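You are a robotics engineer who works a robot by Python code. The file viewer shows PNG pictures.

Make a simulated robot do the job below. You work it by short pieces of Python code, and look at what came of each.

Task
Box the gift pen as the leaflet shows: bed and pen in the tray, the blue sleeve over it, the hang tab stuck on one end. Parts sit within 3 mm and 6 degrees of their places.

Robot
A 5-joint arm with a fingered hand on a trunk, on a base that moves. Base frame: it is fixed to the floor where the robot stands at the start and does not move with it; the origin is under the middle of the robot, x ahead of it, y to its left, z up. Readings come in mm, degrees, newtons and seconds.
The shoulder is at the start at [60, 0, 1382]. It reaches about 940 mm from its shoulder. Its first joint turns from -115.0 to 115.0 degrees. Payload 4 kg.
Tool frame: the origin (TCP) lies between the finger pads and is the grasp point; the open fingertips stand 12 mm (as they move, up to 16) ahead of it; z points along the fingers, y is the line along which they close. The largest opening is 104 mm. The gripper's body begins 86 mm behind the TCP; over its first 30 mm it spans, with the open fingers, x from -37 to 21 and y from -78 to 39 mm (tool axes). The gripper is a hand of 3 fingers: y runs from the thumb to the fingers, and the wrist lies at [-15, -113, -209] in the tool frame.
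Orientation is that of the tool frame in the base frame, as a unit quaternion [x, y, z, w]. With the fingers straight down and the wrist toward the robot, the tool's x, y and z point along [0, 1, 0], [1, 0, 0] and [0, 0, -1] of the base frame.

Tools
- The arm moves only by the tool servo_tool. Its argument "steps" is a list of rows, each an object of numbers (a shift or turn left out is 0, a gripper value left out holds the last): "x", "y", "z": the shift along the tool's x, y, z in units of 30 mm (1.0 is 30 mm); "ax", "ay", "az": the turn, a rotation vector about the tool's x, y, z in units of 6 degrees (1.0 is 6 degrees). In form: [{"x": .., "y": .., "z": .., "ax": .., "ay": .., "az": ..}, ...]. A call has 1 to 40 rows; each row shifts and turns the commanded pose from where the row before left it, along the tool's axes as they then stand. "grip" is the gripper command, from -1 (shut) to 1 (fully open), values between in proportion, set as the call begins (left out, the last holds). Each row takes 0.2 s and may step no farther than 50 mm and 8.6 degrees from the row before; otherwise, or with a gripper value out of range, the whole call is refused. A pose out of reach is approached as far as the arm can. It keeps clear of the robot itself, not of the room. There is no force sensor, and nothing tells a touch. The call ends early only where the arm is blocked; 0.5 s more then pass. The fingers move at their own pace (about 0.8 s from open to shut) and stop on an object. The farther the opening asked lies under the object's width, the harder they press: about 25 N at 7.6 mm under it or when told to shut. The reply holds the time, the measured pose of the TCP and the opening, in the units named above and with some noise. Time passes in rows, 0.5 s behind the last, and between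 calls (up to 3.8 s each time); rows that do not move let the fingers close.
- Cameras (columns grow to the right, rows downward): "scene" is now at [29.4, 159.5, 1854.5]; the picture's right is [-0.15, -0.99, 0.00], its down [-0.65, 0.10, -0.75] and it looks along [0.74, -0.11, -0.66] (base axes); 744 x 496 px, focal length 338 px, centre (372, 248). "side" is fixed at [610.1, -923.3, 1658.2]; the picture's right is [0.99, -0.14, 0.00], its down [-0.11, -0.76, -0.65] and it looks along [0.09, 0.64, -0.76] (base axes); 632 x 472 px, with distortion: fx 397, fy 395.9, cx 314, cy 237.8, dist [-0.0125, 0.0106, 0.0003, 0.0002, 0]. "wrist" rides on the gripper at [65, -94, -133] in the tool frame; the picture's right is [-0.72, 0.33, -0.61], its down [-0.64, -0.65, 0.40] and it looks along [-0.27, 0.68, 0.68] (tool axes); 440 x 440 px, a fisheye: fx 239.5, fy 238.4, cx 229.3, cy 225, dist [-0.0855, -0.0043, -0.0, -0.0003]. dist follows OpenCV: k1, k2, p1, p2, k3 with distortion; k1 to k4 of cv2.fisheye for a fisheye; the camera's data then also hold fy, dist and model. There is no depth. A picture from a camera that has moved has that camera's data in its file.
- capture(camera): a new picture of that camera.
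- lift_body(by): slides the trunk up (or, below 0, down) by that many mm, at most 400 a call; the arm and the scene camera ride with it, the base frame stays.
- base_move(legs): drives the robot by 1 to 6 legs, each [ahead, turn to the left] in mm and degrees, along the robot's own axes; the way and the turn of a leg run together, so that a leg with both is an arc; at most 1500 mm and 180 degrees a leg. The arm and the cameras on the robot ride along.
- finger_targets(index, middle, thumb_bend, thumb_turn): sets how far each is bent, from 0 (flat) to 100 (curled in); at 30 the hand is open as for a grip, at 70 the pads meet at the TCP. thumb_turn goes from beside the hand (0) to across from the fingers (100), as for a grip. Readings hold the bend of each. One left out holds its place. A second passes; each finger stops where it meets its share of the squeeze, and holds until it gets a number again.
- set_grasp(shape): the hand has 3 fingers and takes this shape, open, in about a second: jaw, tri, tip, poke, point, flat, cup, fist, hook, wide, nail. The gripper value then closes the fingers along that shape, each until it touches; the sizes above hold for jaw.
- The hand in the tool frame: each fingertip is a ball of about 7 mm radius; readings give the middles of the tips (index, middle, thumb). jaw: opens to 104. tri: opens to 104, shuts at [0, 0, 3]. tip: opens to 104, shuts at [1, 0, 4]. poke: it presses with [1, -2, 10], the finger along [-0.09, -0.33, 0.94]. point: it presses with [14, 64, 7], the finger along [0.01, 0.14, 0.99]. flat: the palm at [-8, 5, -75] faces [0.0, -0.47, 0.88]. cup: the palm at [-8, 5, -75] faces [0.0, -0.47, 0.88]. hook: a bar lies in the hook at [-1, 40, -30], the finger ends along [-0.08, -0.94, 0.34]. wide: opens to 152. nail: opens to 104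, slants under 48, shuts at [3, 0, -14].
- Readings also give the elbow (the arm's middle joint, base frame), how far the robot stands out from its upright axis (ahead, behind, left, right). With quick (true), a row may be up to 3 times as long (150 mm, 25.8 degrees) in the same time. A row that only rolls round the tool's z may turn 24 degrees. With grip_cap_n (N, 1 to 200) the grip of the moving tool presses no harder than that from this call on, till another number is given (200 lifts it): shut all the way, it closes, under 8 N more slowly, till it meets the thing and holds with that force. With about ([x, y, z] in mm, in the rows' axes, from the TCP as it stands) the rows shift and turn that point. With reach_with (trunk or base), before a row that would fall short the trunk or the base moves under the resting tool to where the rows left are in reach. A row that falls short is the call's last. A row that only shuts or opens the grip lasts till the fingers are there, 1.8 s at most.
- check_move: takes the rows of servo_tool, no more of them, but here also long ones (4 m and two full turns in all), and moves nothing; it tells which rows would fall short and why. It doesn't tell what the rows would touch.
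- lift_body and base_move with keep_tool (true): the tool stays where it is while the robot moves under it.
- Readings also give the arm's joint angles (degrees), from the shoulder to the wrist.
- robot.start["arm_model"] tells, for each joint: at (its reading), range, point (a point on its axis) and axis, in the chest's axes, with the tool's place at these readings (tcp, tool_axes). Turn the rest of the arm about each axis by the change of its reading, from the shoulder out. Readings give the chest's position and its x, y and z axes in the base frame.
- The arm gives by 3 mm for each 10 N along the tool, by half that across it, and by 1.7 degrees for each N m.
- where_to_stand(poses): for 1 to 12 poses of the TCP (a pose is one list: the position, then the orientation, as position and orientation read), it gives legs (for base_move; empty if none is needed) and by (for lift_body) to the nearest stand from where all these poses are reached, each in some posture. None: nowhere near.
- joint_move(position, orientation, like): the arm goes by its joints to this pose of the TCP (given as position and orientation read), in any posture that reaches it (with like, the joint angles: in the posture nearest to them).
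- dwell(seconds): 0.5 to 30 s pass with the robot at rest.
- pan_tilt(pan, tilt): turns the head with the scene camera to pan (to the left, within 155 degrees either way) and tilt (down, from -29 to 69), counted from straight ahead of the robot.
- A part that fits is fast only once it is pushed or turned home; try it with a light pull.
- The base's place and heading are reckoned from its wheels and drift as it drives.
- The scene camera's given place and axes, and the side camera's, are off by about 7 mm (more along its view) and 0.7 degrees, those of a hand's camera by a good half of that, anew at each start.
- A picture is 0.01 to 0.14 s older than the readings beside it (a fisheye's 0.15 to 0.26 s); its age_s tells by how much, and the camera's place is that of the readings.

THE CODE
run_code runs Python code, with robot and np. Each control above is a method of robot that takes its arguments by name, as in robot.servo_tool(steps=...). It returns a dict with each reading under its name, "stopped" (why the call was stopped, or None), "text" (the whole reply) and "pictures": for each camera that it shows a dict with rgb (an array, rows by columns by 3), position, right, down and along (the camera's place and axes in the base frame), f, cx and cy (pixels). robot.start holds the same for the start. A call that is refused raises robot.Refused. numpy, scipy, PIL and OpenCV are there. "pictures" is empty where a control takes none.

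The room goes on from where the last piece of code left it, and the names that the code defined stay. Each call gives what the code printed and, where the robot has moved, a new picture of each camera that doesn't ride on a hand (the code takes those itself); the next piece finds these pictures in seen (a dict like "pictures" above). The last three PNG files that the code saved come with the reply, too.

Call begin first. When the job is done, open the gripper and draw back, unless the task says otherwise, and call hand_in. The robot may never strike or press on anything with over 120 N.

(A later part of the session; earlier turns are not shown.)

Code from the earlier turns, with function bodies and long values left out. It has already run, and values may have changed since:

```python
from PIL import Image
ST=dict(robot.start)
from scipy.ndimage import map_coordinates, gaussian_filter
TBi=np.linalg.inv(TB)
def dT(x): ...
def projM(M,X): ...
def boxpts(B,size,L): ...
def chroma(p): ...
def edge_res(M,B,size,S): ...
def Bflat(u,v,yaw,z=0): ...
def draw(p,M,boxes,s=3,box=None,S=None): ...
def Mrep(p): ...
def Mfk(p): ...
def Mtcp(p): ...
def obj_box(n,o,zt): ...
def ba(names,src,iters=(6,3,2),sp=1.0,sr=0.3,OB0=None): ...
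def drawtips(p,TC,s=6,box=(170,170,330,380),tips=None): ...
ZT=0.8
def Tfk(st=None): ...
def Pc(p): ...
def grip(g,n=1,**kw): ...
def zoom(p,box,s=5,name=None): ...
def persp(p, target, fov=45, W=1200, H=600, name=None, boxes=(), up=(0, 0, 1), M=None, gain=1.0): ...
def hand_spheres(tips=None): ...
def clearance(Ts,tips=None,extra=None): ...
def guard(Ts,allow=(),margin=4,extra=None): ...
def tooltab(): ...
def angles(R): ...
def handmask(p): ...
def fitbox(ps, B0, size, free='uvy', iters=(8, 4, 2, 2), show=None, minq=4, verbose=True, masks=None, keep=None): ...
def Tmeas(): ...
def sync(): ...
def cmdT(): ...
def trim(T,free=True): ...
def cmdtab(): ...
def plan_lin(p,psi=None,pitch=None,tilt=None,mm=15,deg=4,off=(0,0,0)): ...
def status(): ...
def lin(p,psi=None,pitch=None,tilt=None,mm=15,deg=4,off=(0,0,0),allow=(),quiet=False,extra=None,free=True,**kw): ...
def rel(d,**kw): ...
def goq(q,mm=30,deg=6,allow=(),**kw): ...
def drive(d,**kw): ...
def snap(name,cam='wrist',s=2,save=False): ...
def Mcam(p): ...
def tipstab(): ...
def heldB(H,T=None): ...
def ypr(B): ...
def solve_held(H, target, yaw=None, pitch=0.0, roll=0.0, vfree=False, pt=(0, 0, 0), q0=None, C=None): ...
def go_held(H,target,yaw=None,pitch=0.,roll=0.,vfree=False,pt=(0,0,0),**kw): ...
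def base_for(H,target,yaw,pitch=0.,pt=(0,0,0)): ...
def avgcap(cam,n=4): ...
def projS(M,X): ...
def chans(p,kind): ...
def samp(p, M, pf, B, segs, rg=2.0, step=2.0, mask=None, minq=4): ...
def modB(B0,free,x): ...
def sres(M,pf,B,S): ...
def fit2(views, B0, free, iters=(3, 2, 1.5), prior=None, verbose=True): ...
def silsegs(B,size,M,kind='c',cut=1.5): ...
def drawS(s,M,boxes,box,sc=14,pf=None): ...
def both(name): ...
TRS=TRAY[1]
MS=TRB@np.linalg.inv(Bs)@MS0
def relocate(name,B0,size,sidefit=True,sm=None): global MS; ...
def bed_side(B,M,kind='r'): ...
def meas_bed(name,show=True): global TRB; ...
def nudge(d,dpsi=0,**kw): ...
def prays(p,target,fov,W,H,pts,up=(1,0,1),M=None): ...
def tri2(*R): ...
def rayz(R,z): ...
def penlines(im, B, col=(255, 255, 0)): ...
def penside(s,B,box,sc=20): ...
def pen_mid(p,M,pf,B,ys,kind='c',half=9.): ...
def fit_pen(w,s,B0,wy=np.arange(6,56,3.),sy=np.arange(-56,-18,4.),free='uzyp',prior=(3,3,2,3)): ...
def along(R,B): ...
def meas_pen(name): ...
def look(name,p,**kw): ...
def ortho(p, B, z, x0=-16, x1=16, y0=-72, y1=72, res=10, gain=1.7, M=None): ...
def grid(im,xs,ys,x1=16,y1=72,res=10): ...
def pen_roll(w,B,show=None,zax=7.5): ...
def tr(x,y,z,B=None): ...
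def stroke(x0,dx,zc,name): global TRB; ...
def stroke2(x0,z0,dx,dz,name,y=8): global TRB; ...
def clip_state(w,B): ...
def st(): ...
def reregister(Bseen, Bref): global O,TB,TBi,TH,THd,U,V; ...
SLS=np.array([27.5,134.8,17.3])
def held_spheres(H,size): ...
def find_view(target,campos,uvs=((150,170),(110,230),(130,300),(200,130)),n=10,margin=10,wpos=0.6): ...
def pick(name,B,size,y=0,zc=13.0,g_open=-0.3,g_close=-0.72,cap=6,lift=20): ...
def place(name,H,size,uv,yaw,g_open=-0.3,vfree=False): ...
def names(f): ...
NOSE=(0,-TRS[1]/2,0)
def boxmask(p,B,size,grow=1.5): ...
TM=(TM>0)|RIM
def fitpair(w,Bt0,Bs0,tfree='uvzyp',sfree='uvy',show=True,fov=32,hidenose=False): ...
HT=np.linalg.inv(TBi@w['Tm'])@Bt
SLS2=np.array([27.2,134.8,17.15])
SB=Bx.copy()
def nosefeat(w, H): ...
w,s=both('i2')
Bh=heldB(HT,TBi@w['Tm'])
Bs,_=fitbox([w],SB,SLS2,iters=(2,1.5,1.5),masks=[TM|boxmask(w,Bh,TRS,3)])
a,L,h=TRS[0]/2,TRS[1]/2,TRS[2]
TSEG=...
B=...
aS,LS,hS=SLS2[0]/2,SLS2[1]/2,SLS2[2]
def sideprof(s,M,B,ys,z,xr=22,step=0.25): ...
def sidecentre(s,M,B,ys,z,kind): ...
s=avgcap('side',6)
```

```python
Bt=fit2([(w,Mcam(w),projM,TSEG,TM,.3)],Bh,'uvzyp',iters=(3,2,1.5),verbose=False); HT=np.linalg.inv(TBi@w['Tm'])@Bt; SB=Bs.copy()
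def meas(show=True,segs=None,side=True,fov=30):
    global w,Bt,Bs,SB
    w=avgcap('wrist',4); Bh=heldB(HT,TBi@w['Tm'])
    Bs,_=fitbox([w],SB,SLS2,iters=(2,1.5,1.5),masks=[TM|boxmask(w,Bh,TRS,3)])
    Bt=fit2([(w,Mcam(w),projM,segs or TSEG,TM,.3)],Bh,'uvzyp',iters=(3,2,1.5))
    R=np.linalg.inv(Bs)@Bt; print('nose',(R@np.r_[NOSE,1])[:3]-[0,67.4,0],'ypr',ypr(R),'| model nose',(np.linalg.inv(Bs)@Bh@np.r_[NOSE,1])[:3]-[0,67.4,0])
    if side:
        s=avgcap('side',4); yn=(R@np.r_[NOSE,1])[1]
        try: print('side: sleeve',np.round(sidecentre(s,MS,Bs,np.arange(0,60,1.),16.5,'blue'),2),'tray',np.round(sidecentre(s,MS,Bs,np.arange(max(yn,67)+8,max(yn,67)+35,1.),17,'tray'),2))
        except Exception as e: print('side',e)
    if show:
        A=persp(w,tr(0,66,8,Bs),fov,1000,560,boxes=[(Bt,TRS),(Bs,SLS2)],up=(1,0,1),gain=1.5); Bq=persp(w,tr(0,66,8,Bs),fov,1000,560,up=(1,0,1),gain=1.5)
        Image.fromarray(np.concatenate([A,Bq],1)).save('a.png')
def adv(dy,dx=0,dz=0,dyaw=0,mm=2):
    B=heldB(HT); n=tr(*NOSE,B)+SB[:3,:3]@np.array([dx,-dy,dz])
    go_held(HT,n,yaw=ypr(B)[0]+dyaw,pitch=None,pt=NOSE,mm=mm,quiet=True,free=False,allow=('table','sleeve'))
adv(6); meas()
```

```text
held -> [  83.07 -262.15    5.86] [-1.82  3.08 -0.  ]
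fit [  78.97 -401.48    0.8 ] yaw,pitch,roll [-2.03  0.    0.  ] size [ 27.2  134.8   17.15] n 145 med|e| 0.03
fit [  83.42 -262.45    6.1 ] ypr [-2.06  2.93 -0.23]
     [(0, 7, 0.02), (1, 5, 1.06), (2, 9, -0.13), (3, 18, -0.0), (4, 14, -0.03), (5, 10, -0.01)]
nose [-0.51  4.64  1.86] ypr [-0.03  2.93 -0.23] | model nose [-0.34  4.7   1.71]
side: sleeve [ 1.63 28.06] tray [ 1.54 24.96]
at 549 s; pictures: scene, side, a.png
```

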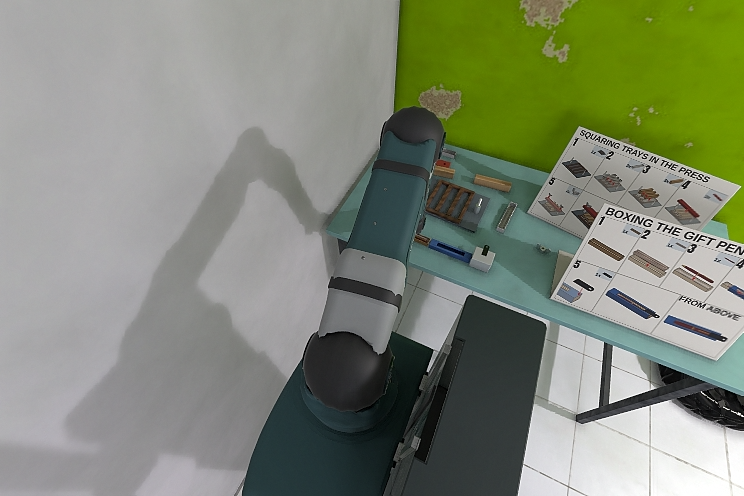

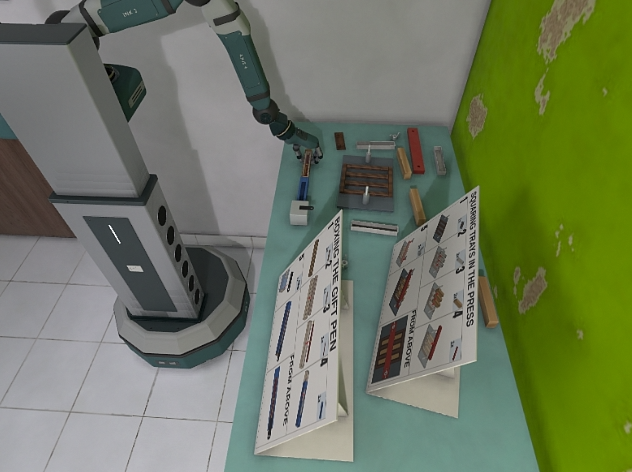

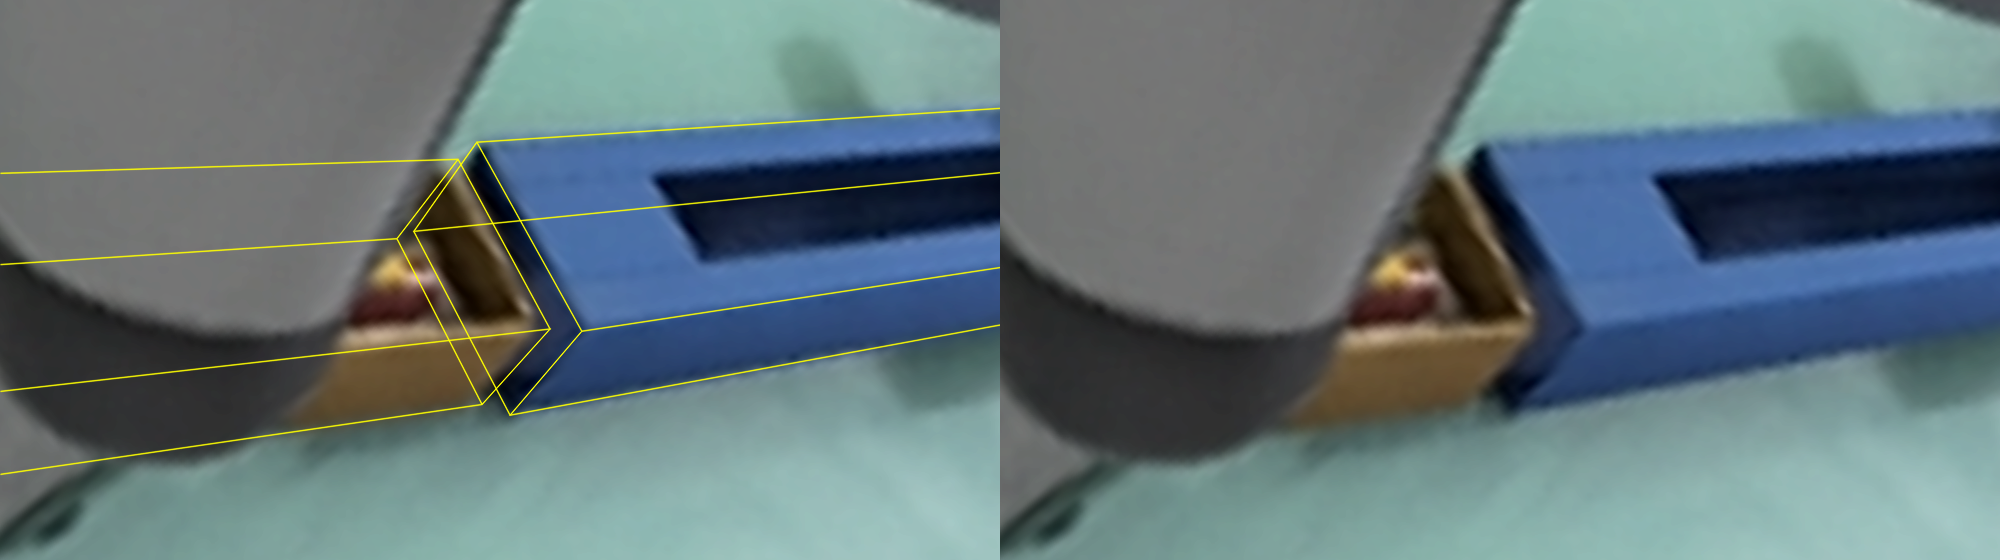

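```python
adv(4); meas(); im1=np.array(Image.open('a.png'))
TSEG2=[TSEG[0],TSEG[3],TSEG[4],TSEG[5]]
adv(3); meas(segs=TSEG2); im2=np.array(Image.open('a.png'))
Image.fromarray(np.concatenate([im1,im2],0)).save('a.png')
```

```text
held -> [  82.93 -266.13    5.53] [-1.82  2.79  0.  ]
fit [  78.09 -400.43    0.8 ] yaw,pitch,roll [-2.04  0.    0.  ] size [ 27.2  134.8   17.15] n 141 med|e| 0.04
fit [  82.87 -265.65    5.39] ypr [-2.6   3.13 -0.12]
     [(0, 7, 0.06), (1, 5, 0.72), (2, 9, -0.08), (3, 18, -0.02), (4, 14, 0.01), (5, 10, 0.04), (6, 4, -1.11)]
nose [-0.67  0.42  0.93] ypr [-0.56  3.13 -0.12] | model nose [-0.01  0.44  1.  ]
side: sleeve [ 2.52 27.97] tray [ 2.4 24.9]
held -> [  82.83 -269.12    5.28] [-1.82  2.58  0.  ]
fit [  78.16 -402.2     0.8 ] yaw,pitch,roll [-1.8  0.   0. ] size [ 27.2  134.8   17.15] n 140 med|e| 0.03
fit [  83.79 -267.1     2.92] ypr [-1.62  5.08  0.18]
     [(0, 7, -0.01), (1, 18, -0.01), (2, 15, -0.01), (3, 10, -0.0)]
nose [ 1.59  0.92 -3.82] ypr [0.18 5.08 0.18] | model nose [-0.08 -0.36  1.3 ]
side: sleeve [ 2.54 27.95] tray [ 2.58 24.68]
at 550 s; pictures: scene, side, a.png
```

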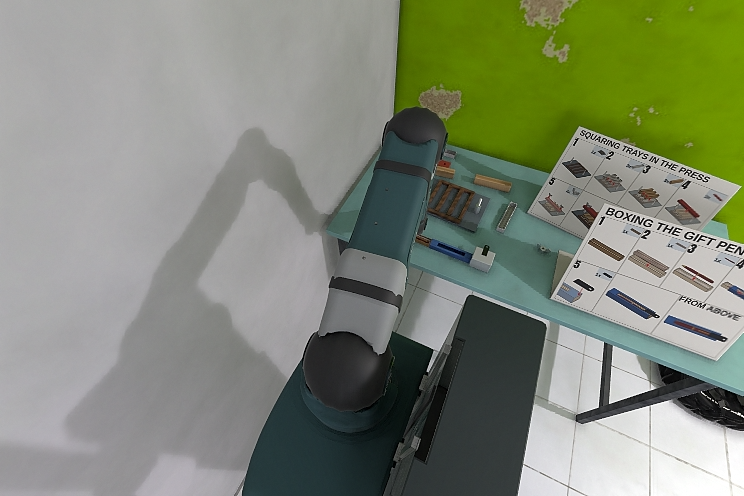

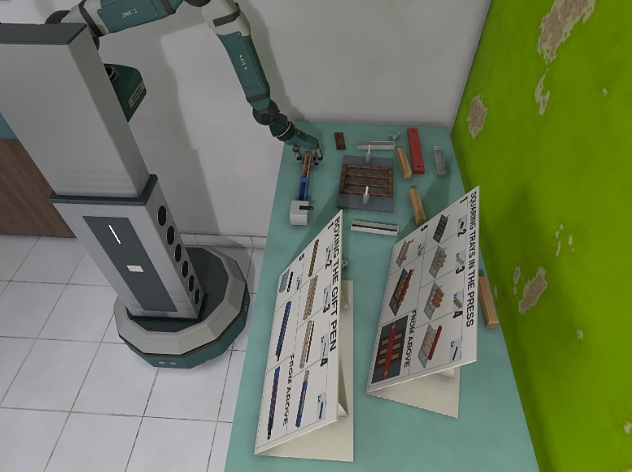

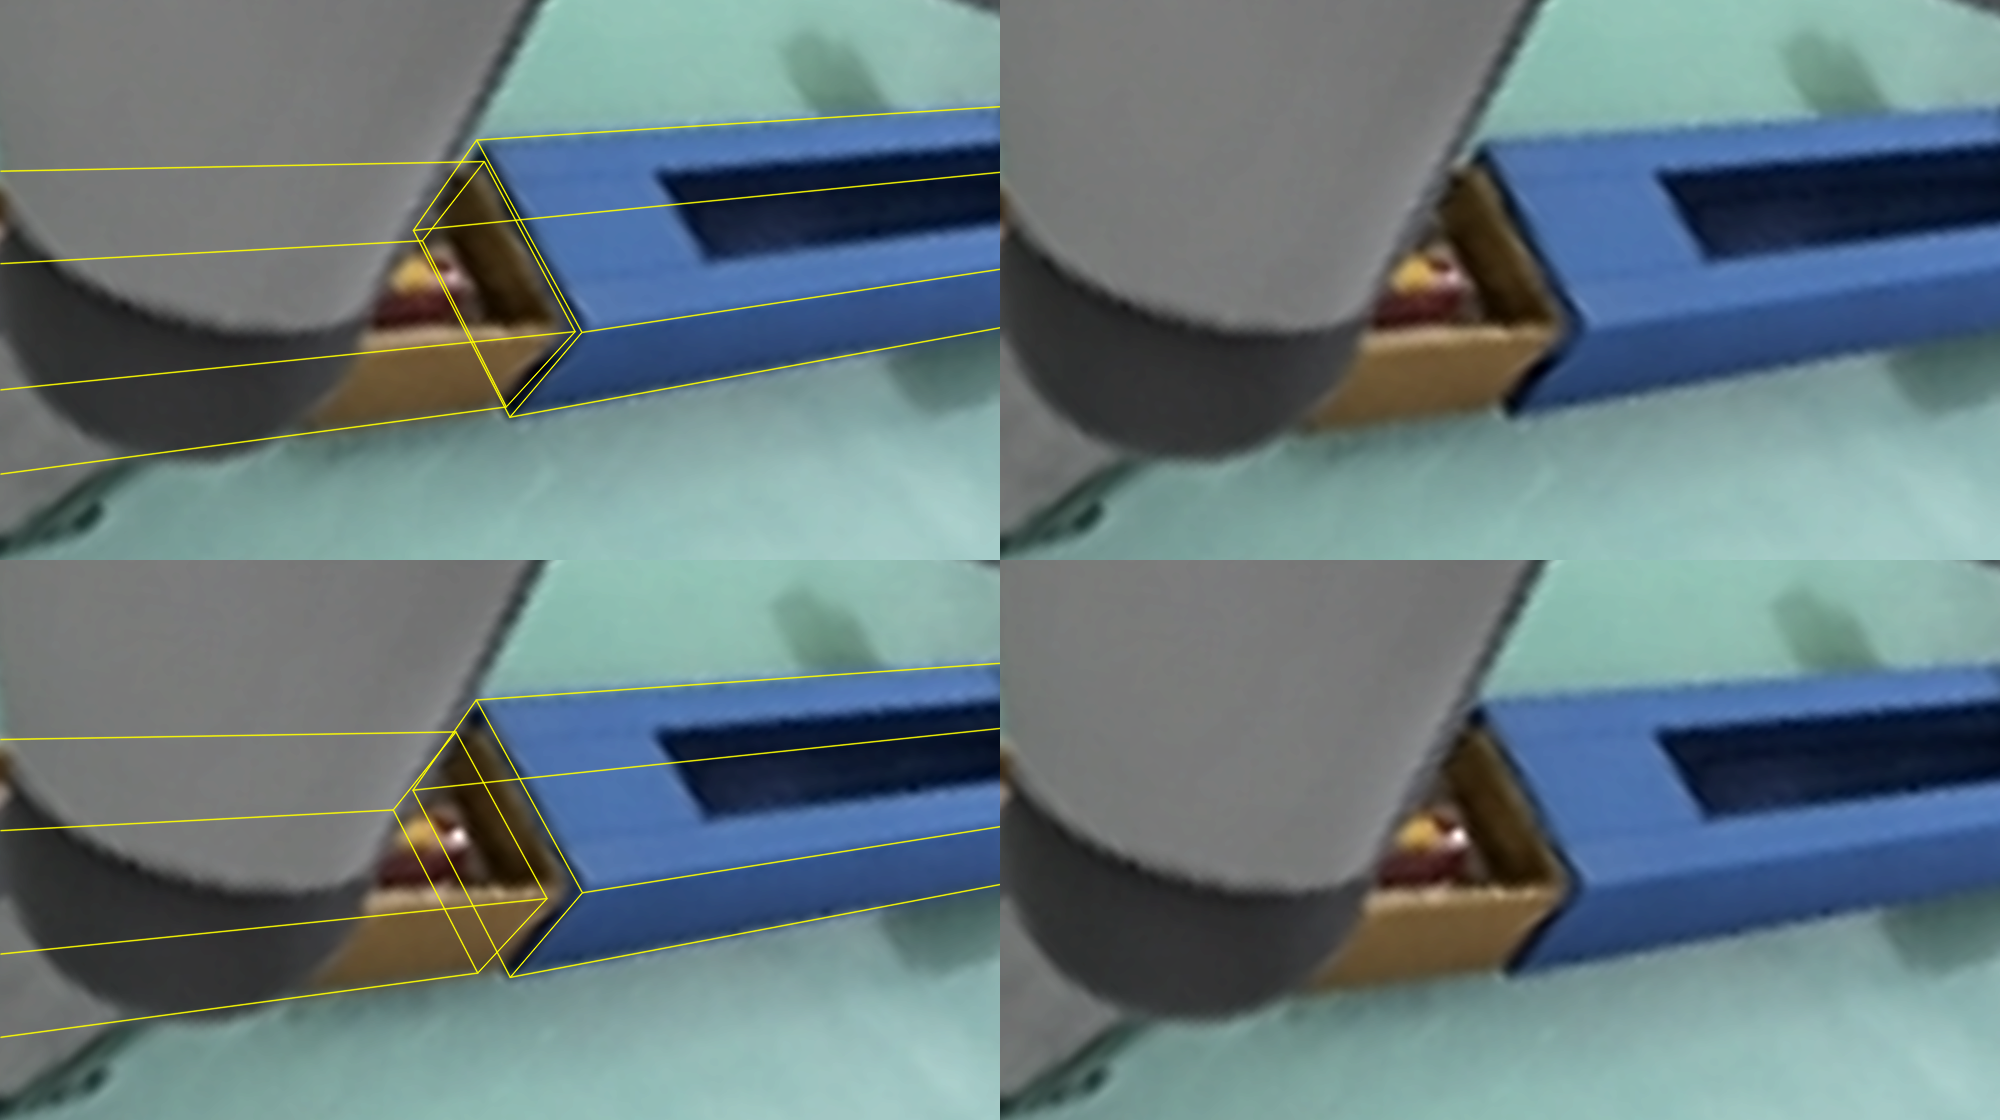

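```python
TSEG2=[TSEG[0],TSEG[2],TSEG[3],TSEG[4],TSEG[5]]
w_prev=w
adv(-0.3,dz=1.4); meas(segs=TSEG2,fov=20); im1=np.array(Image.open('a.png'))
A=persp(w_prev,tr(0,66,8,Bs),20,1000,560,up=(1,0,1),gain=1.5)
Image.fromarray(np.concatenate([A,im1[:,1000:]],1)).save('a.png')
```

```text
held -> [  82.84 -268.82    6.67] [-1.82  2.57 -0.  ]
fit [  79.01 -400.97    0.8 ] yaw,pitch,roll [-2.05  0.    0.  ] size [ 27.2  134.8   17.15] n 138 med|e| 0.03
fit [  83.42 -267.54    6.03] ypr [-2.61  3.55  0.24]
     [(0, 7, -0.01), (1, 9, -0.01), (2, 18, -0.01), (3, 14, 0.04), (4, 10, 0.01)]
nose [-1.02 -0.92  1.08] ypr [-0.56  3.55  0.24] | model nose [-0.33 -1.72  2.15]
side: sleeve [ 1.5  28.16] tray [ 1.36 24.93]
at 551 s; pictures: scene, side, a.png
```

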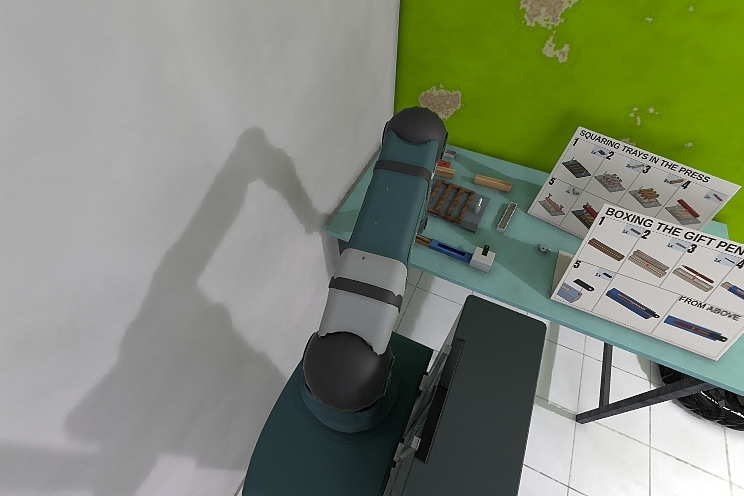

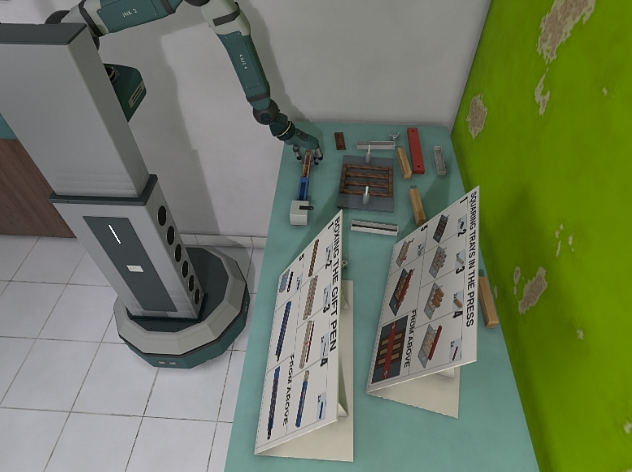

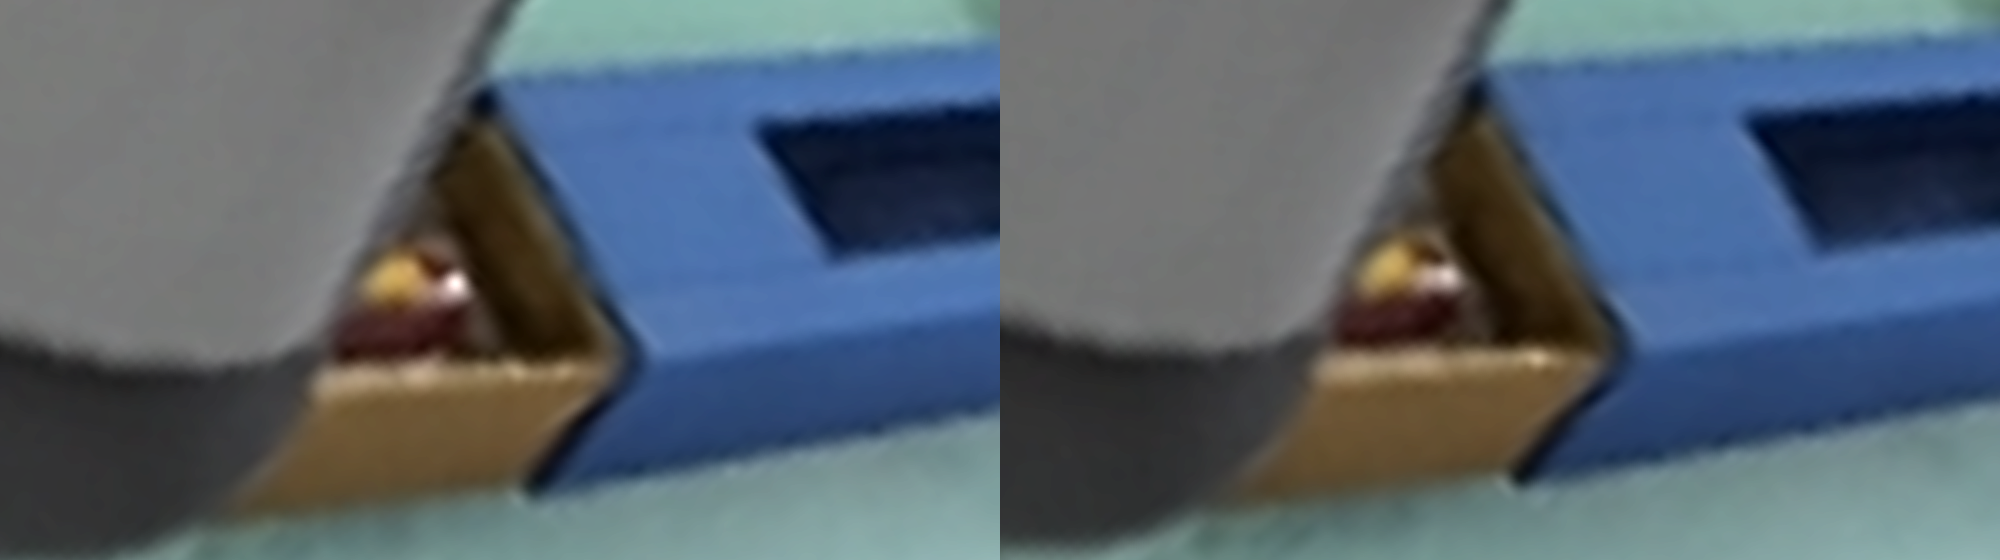

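```python
w_prev=w
adv(0,dz=0.4); adv(3,mm=1); meas(segs=TSEG2,fov=20); im1=np.array(Image.open('a.png'))
A=persp(w_prev,tr(0,66,8,Bs),20,1000,560,up=(1,0,1),gain=1.5)
Image.fromarray(np.concatenate([A,im1[:,1000:]],1)).save('a.png')
```

```text
held -> [  82.84 -268.82    7.08] [-1.82  2.58  0.  ]
held -> [  82.74 -271.8     6.83] [-1.82  2.37  0.  ]
fit [  79.01 -401.49    0.8 ] yaw,pitch,roll [-2.48  0.    0.  ] size [ 27.2  134.8   17.15] n 135 med|e| 0.03
fit [  82.92 -268.59    7.25] ypr [-2.19  3.06  0.03]
     [(0, 7, -0.05), (4, 10, 0.01)]
nose [-1.51 -1.51  2.87] ypr [0.29 3.06 0.03] | model nose [-1.38 -3.87  3.46]
side: sleeve [ 2.49 28.08] tray [ 2.67 24.69]
at 553 s; pictures: scene, side, a.png
```

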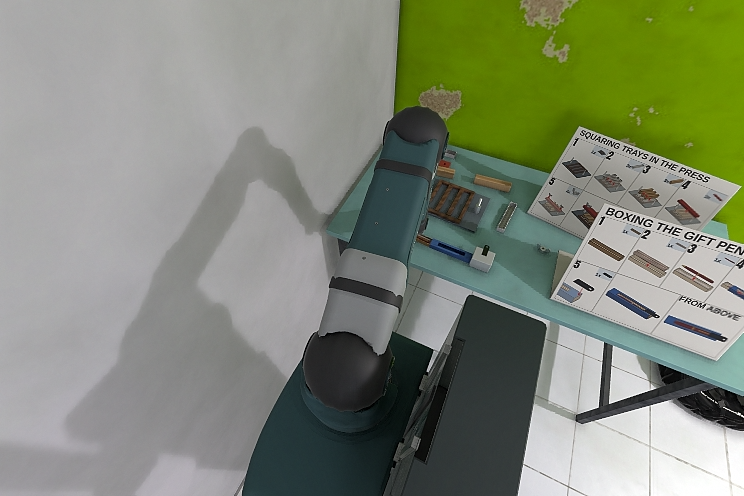

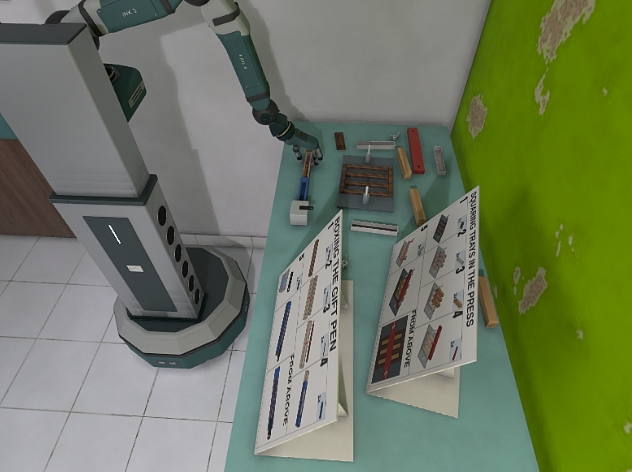

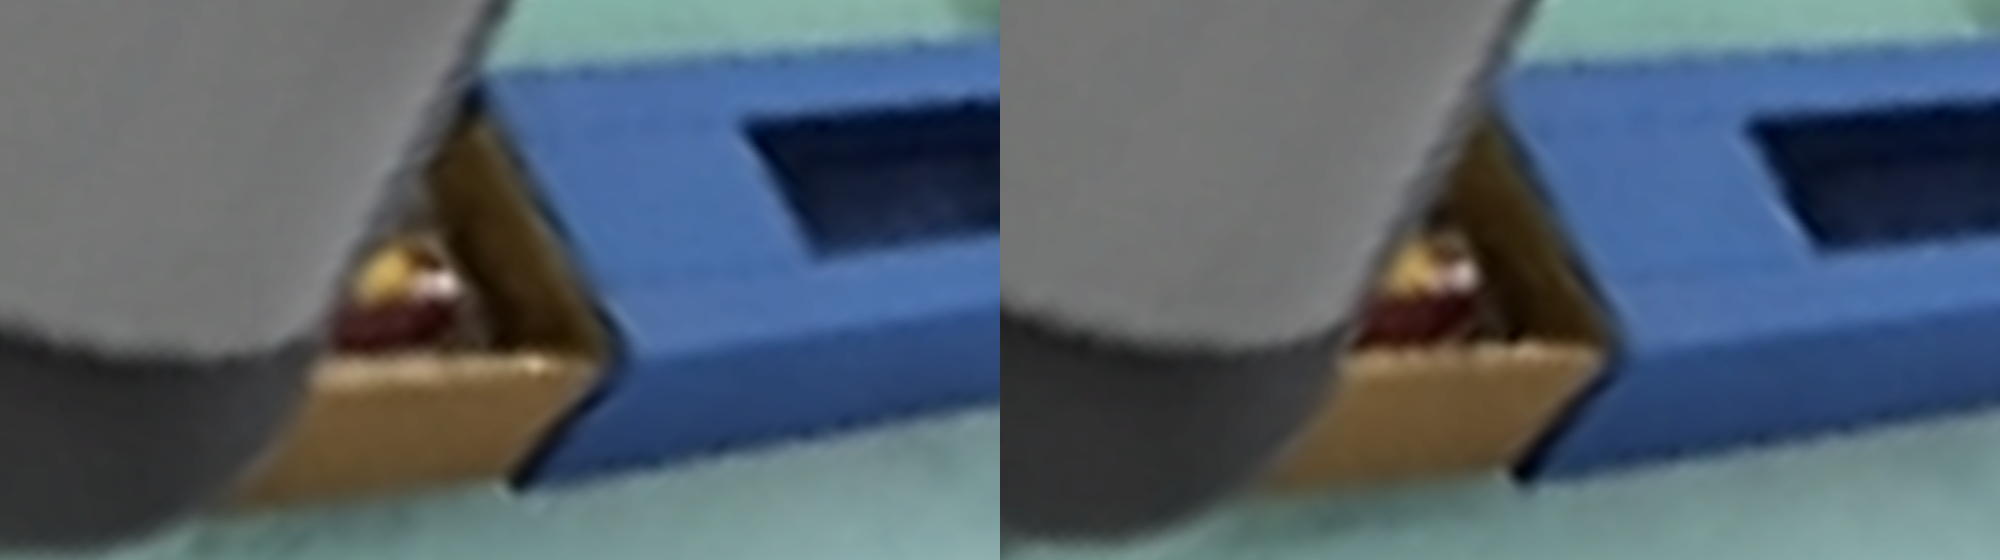

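```python
Bh=heldB(HT,TBi@w['Tm'])
A=persp(w_prev,tr(0,-10,8,Bh),62,1800,520,boxes=[(heldB(HT,TBi@w_prev['Tm']),TRS)],up=(1,0,1),gain=1.5)
Bq=persp(w,tr(0,-10,8,Bh),62,1800,520,boxes=[(Bh,TRS)],up=(1,0,1),gain=1.5)
Image.fromarray(np.concatenate([A,Bq],0)).save('a.png')
Bt=fit2([(w,Mcam(w),projM,TSEG2,TM,.3)],Bh,'uvzyp',iters=(6,3,2,1.5))
R=np.linalg.inv(Bs)@Bt; print('nose',(R@np.r_[NOSE,1])[:3]-[0,67.4,0],'ypr',ypr(R)); print(np.linalg.inv(Bh)@Bt); status(); print(ST['fingertips'],ST['bend'])
```

```text
fit [  84.17 -268.19    7.22] ypr [-2.49  4.86  0.03]
     [(0, 7, -0.01), (1, 8, 0.03), (2, 18, -0.01), (3, 15, 0.04), (4, 10, 0.02)]
nose [-0.63 -0.91  0.73] ypr [-0.01  4.86  0.03]
[[ 1.    0.01 -0.    1.58]
 [-0.01  1.   -0.04  2.77]
 [ 0.    0.04  1.    0.07]
 [ 0.    0.    0.    1.  ]]
t 552.5 tcp [  84.54 -256.29   20.61] ang [-2.63  0.13  7.29] | cmd [  84.78 -257.19   20.4 ] q [ 82.9  64.9 101.4 -23.8  12.1] gap 20.9
[[9.1, 16.0, 3.7], [-9.0, 16.5, 3.0], [1.8, -16.4, 3.7]] [63.0, 63.0, 62.0, 100.0]
at 553 s; pictures: a.png
```

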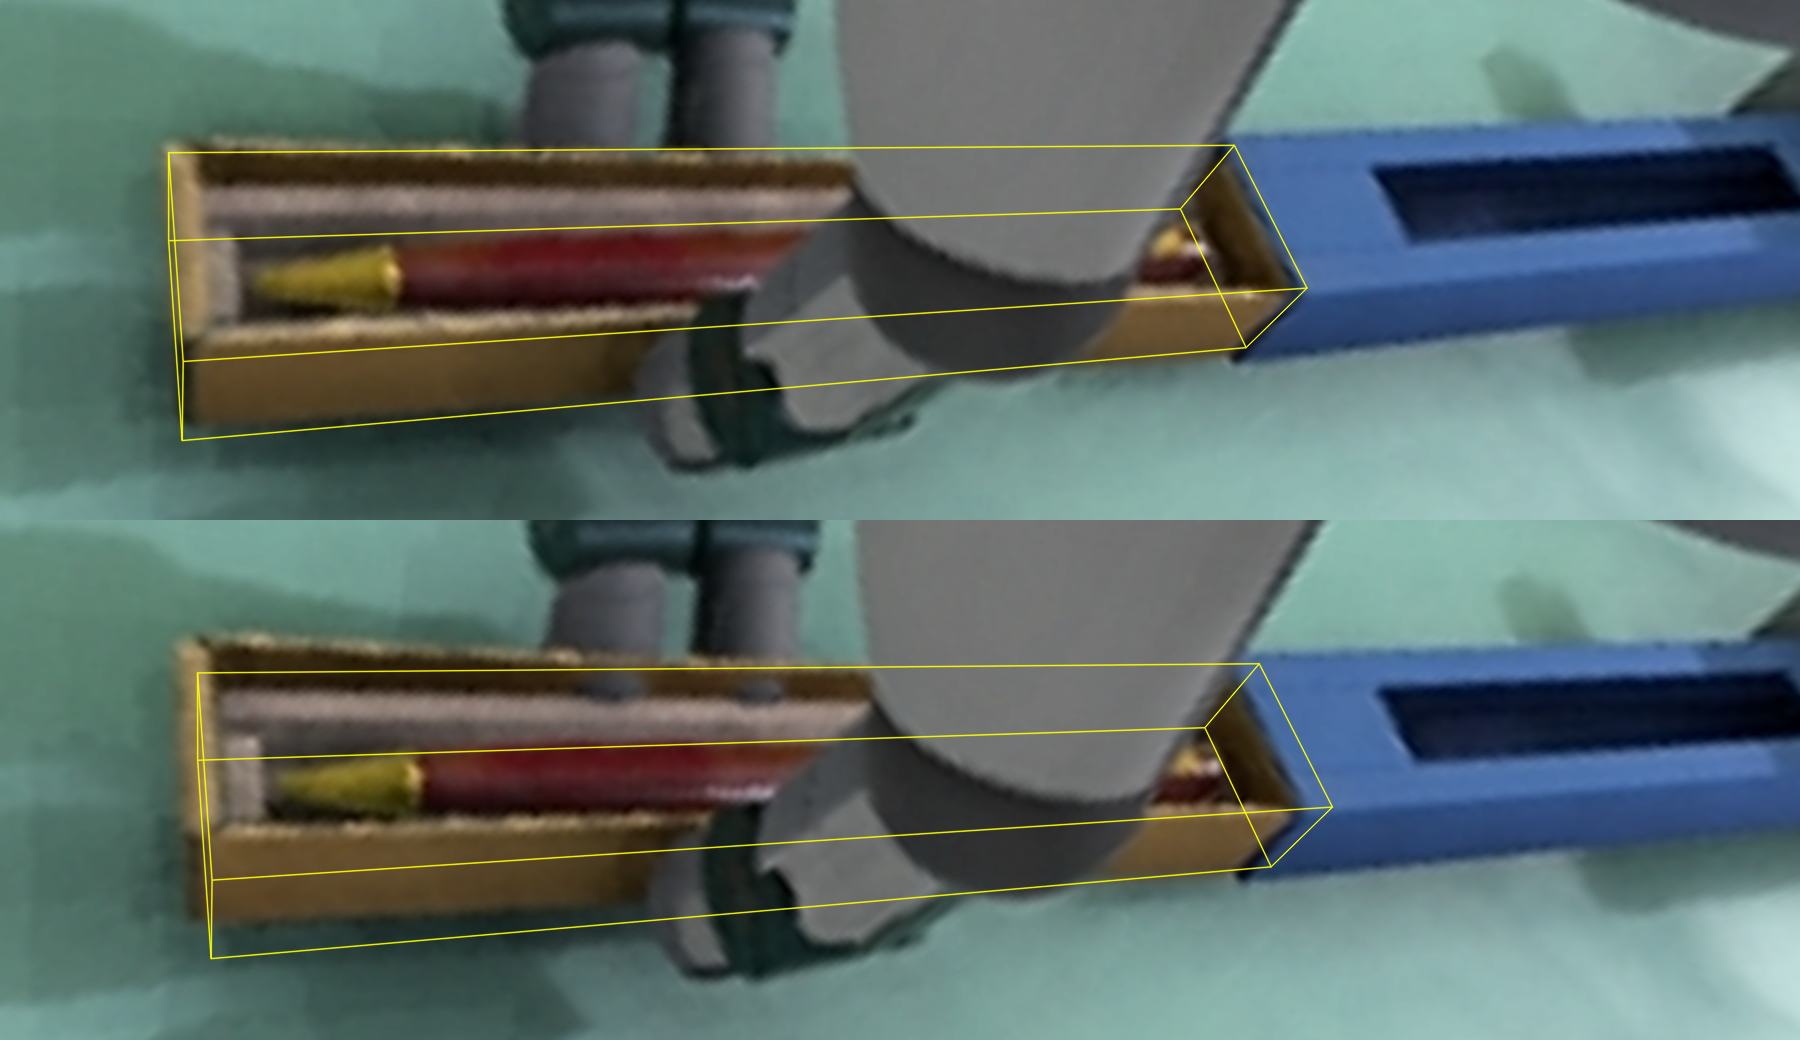

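```python
HT=np.linalg.inv(TBi@w['Tm'])@Bt
def meas(show=True,segs=None,side=True,fov=20,upH=True):
    global w,Bt,Bs,HT,w_prev
    w_prev=w; w=avgcap('wrist',4); Bh=heldB(HT,TBi@w['Tm'])
    Bs,_=fitbox([w],SB,SLS2,iters=(3,2,1.5,1.5),masks=[TM|boxmask(w,Bh,TRS,3)])
    Bt=fit2([(w,Mcam(w),projM,segs or TSEG2,TM,.3)],Bh,'uvzyp',iters=(5,3,2,1.5),prior=dict(z=1.,p=3.))
    R=np.linalg.inv(Bs)@Bt; print('nose',(R@np.r_[NOSE,1])[:3]-[0,67.4,0],'ypr',ypr(R),'| in-hand change',(np.linalg.inv(Bh)@Bt)[:3,3],ypr(np.linalg.inv(Bh)@Bt),'gap',ST['finger_gap'])
    if upH: HT=np.linalg.inv(TBi@w['Tm'])@Bt
    if side:
        s=avgcap('side',4); yn=(R@np.r_[NOSE,1])[1]
        try: print('side: sleeve',np.round(sidecentre(s,MS,Bs,np.arange(0,60,1.),16.5,'blue'),2),'tray',np.round(sidecentre(s,MS,Bs,np.arange(max(yn,67)+8,max(yn,67)+35,1.),17,'tray'),2))
        except Exception as e: print('side',e)
    if show:
        A=persp(w_prev,tr(0,66,8,Bs),fov,950,520,up=(1,0,1),gain=1.5); Bq=persp(w,tr(0,66,8,Bs),fov,950,520,up=(1,0,1),gain=1.5)
        C=persp(w,tr(0,95,8,Bs),75,1900,500,boxes=[(Bt,TRS),(Bs,SLS2)],up=(1,0,1),gain=1.5)
        Image.fromarray(np.concatenate([np.concatenate([A,Bq],1),C],0)).save('a.png')
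SB=Bs.copy()
adv(-2,mm=1); meas()
```

```text
held -> [  84.49 -267.11    7.16] [-2.5   4.99 -0.  ]
fit [  79.19 -401.09    0.8 ] yaw,pitch,roll [-2.32  0.    0.  ] size [ 27.2  134.8   17.15] n 138 med|e| 0.03
fit [  84.04 -267.75    7.06] ypr [-2.28  4.78  0.05]
     [(0, 7, -0.0), (1, 8, -0.01), (2, 18, 0.0), (3, 15, -0.04), (4, 10, -0.01)]
nose [-0.5  -0.89  0.66] ypr [0.03 4.78 0.05] | in-hand change [ 0.07 -0.57 -0.01] [ 0.14 -0.18  0.01] gap 21.0
side: sleeve [ 2.21 28.23] tray [ 2.38 24.47]
at 553 s; pictures: scene, side, a.png
```

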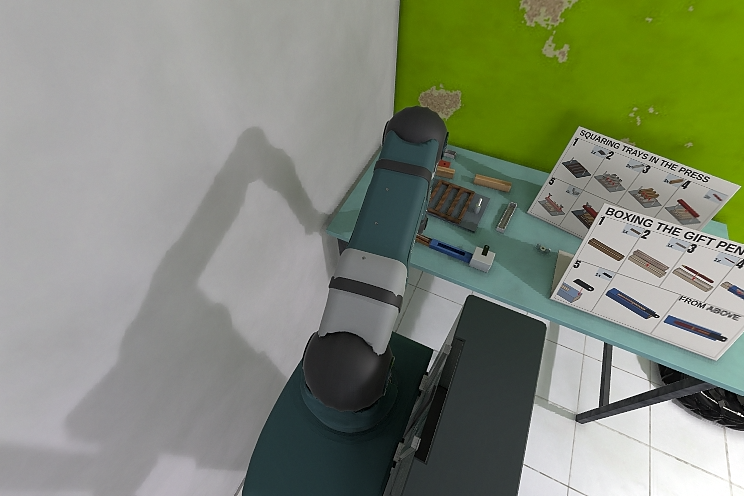

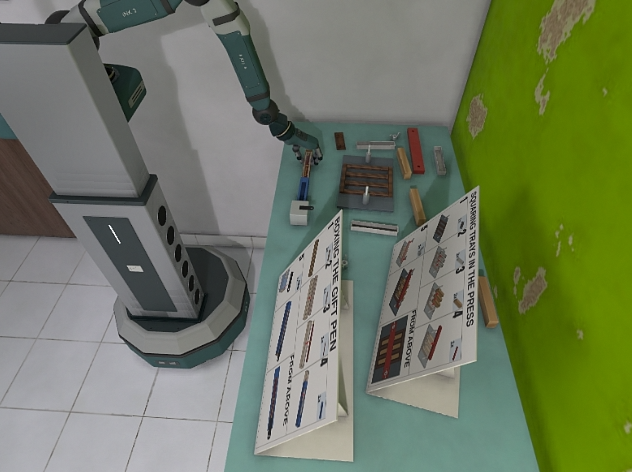

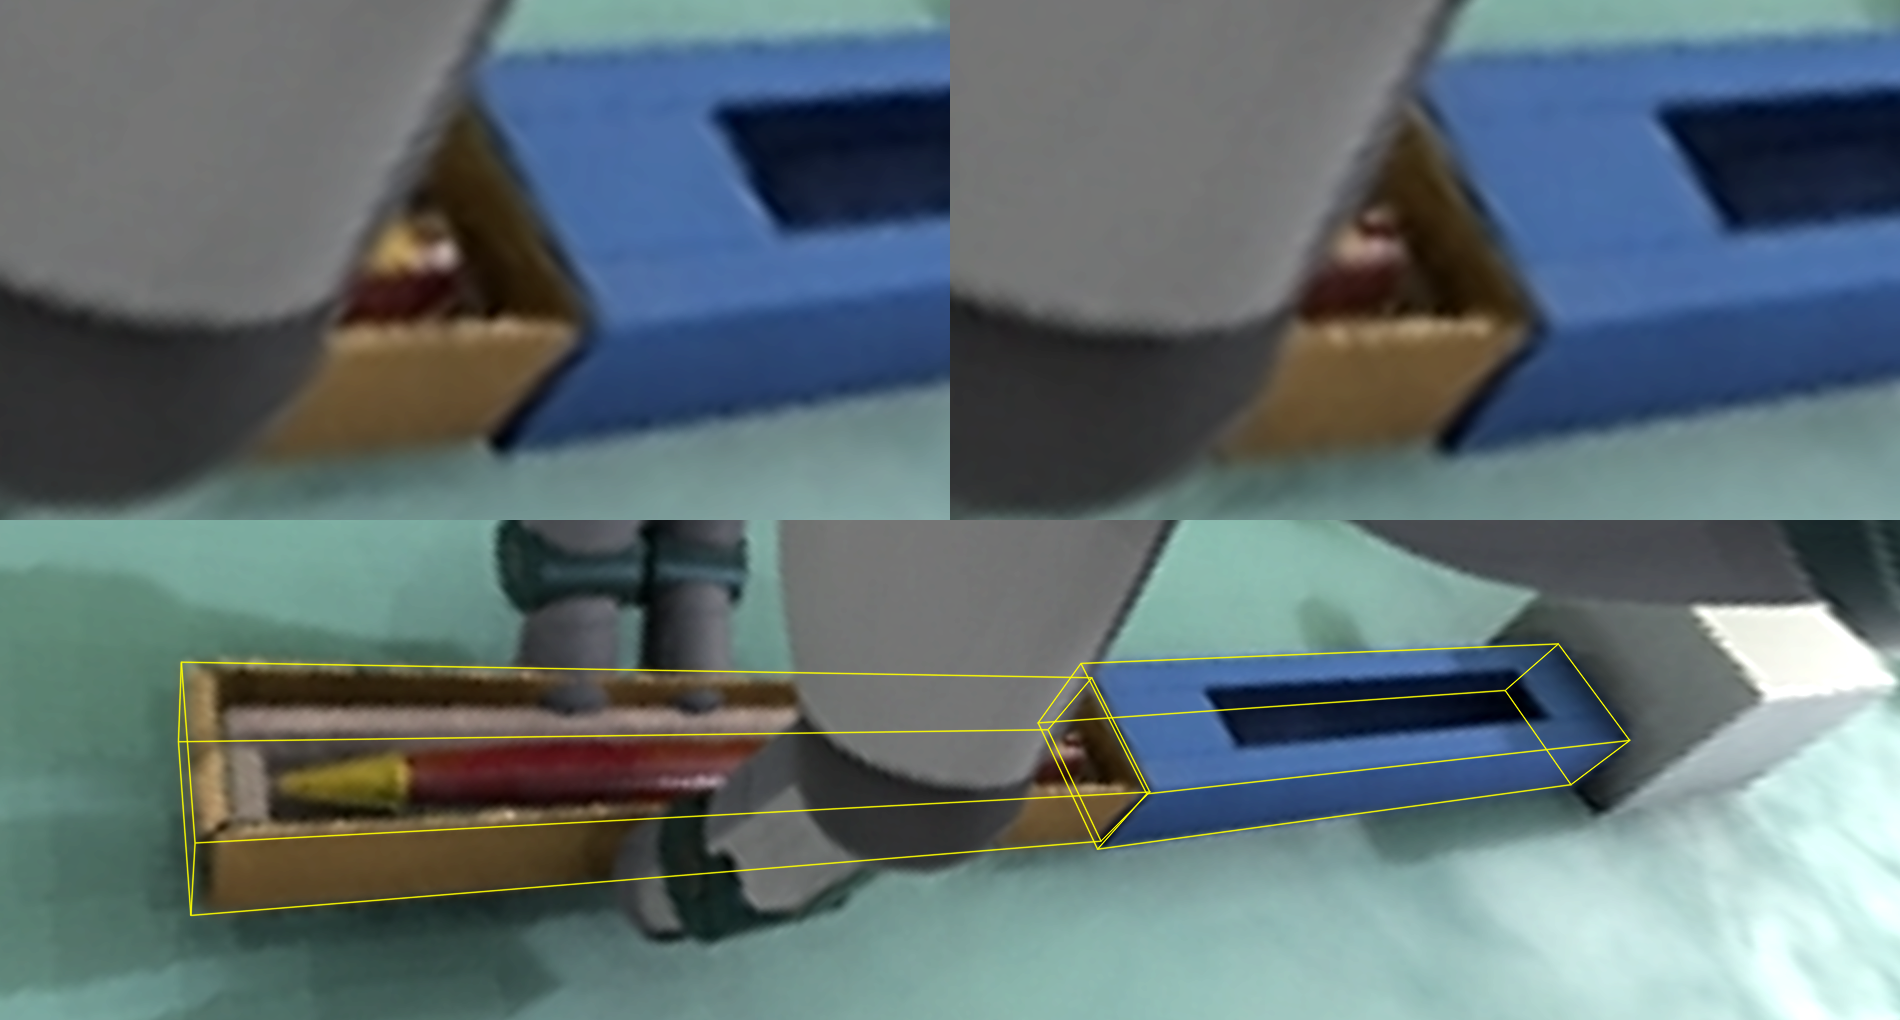

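```python
adv(-0.8,mm=1); meas(); im1=np.array(Image.open('a.png'))
adv(0,dz=1.5,mm=1); meas(); im2=np.array(Image.open('a.png'))
Image.fromarray(np.concatenate([im1[:520],im2],0)).save('a.png')
```

```text
held -> [  84.58 -266.89    7.19] [-2.36  4.88 -0.  ]
fit [  79.42 -401.8     0.8 ] yaw,pitch,roll [-2.39  0.    0.  ] size [ 27.2  134.8   17.15] n 140 med|e| 0.04
fit [  84.55 -267.22    7.27] ypr [-2.55  4.55  0.11]
     [(0, 7, -0.03), (1, 8, 0.01), (2, 18, -0.01), (3, 15, -0.02), (4, 10, 0.0)]
nose [-0.68  0.33  1.15] ypr [-0.15  4.55  0.11] | in-hand change [-0.16 -0.14  0.1 ] [-0.26 -0.22 -0.02] gap 20.9
side: sleeve [ 2.36 28.09] tray [ 2.83 24.93]
held -> [  84.41 -267.03    8.79] [-2.62  4.66  0.  ]
fit [  80.74 -402.91    0.8 ] yaw,pitch,roll [-2.47  0.    0.  ] size [ 27.2  134.8   17.15] n 139 med|e| 0.07
fit [  85.56 -267.11    8.46] ypr [-2.44  5.12 -0.01]
     [(0, 7, -0.01), (1, 8, 0.02), (2, 18, 0.0), (3, 15, 0.02), (4, 10, 0.01)]
nose [-1.01  1.6   1.66] ypr [ 0.03  5.12 -0.01] | in-hand change [ 0.05  0.09 -0.41] [0.14 0.51 0.01] gap 19.7
side: sleeve [ 1.13 28.22] tray [ 1.39 25.33]
at 555 s; pictures: scene, side, a.png
```

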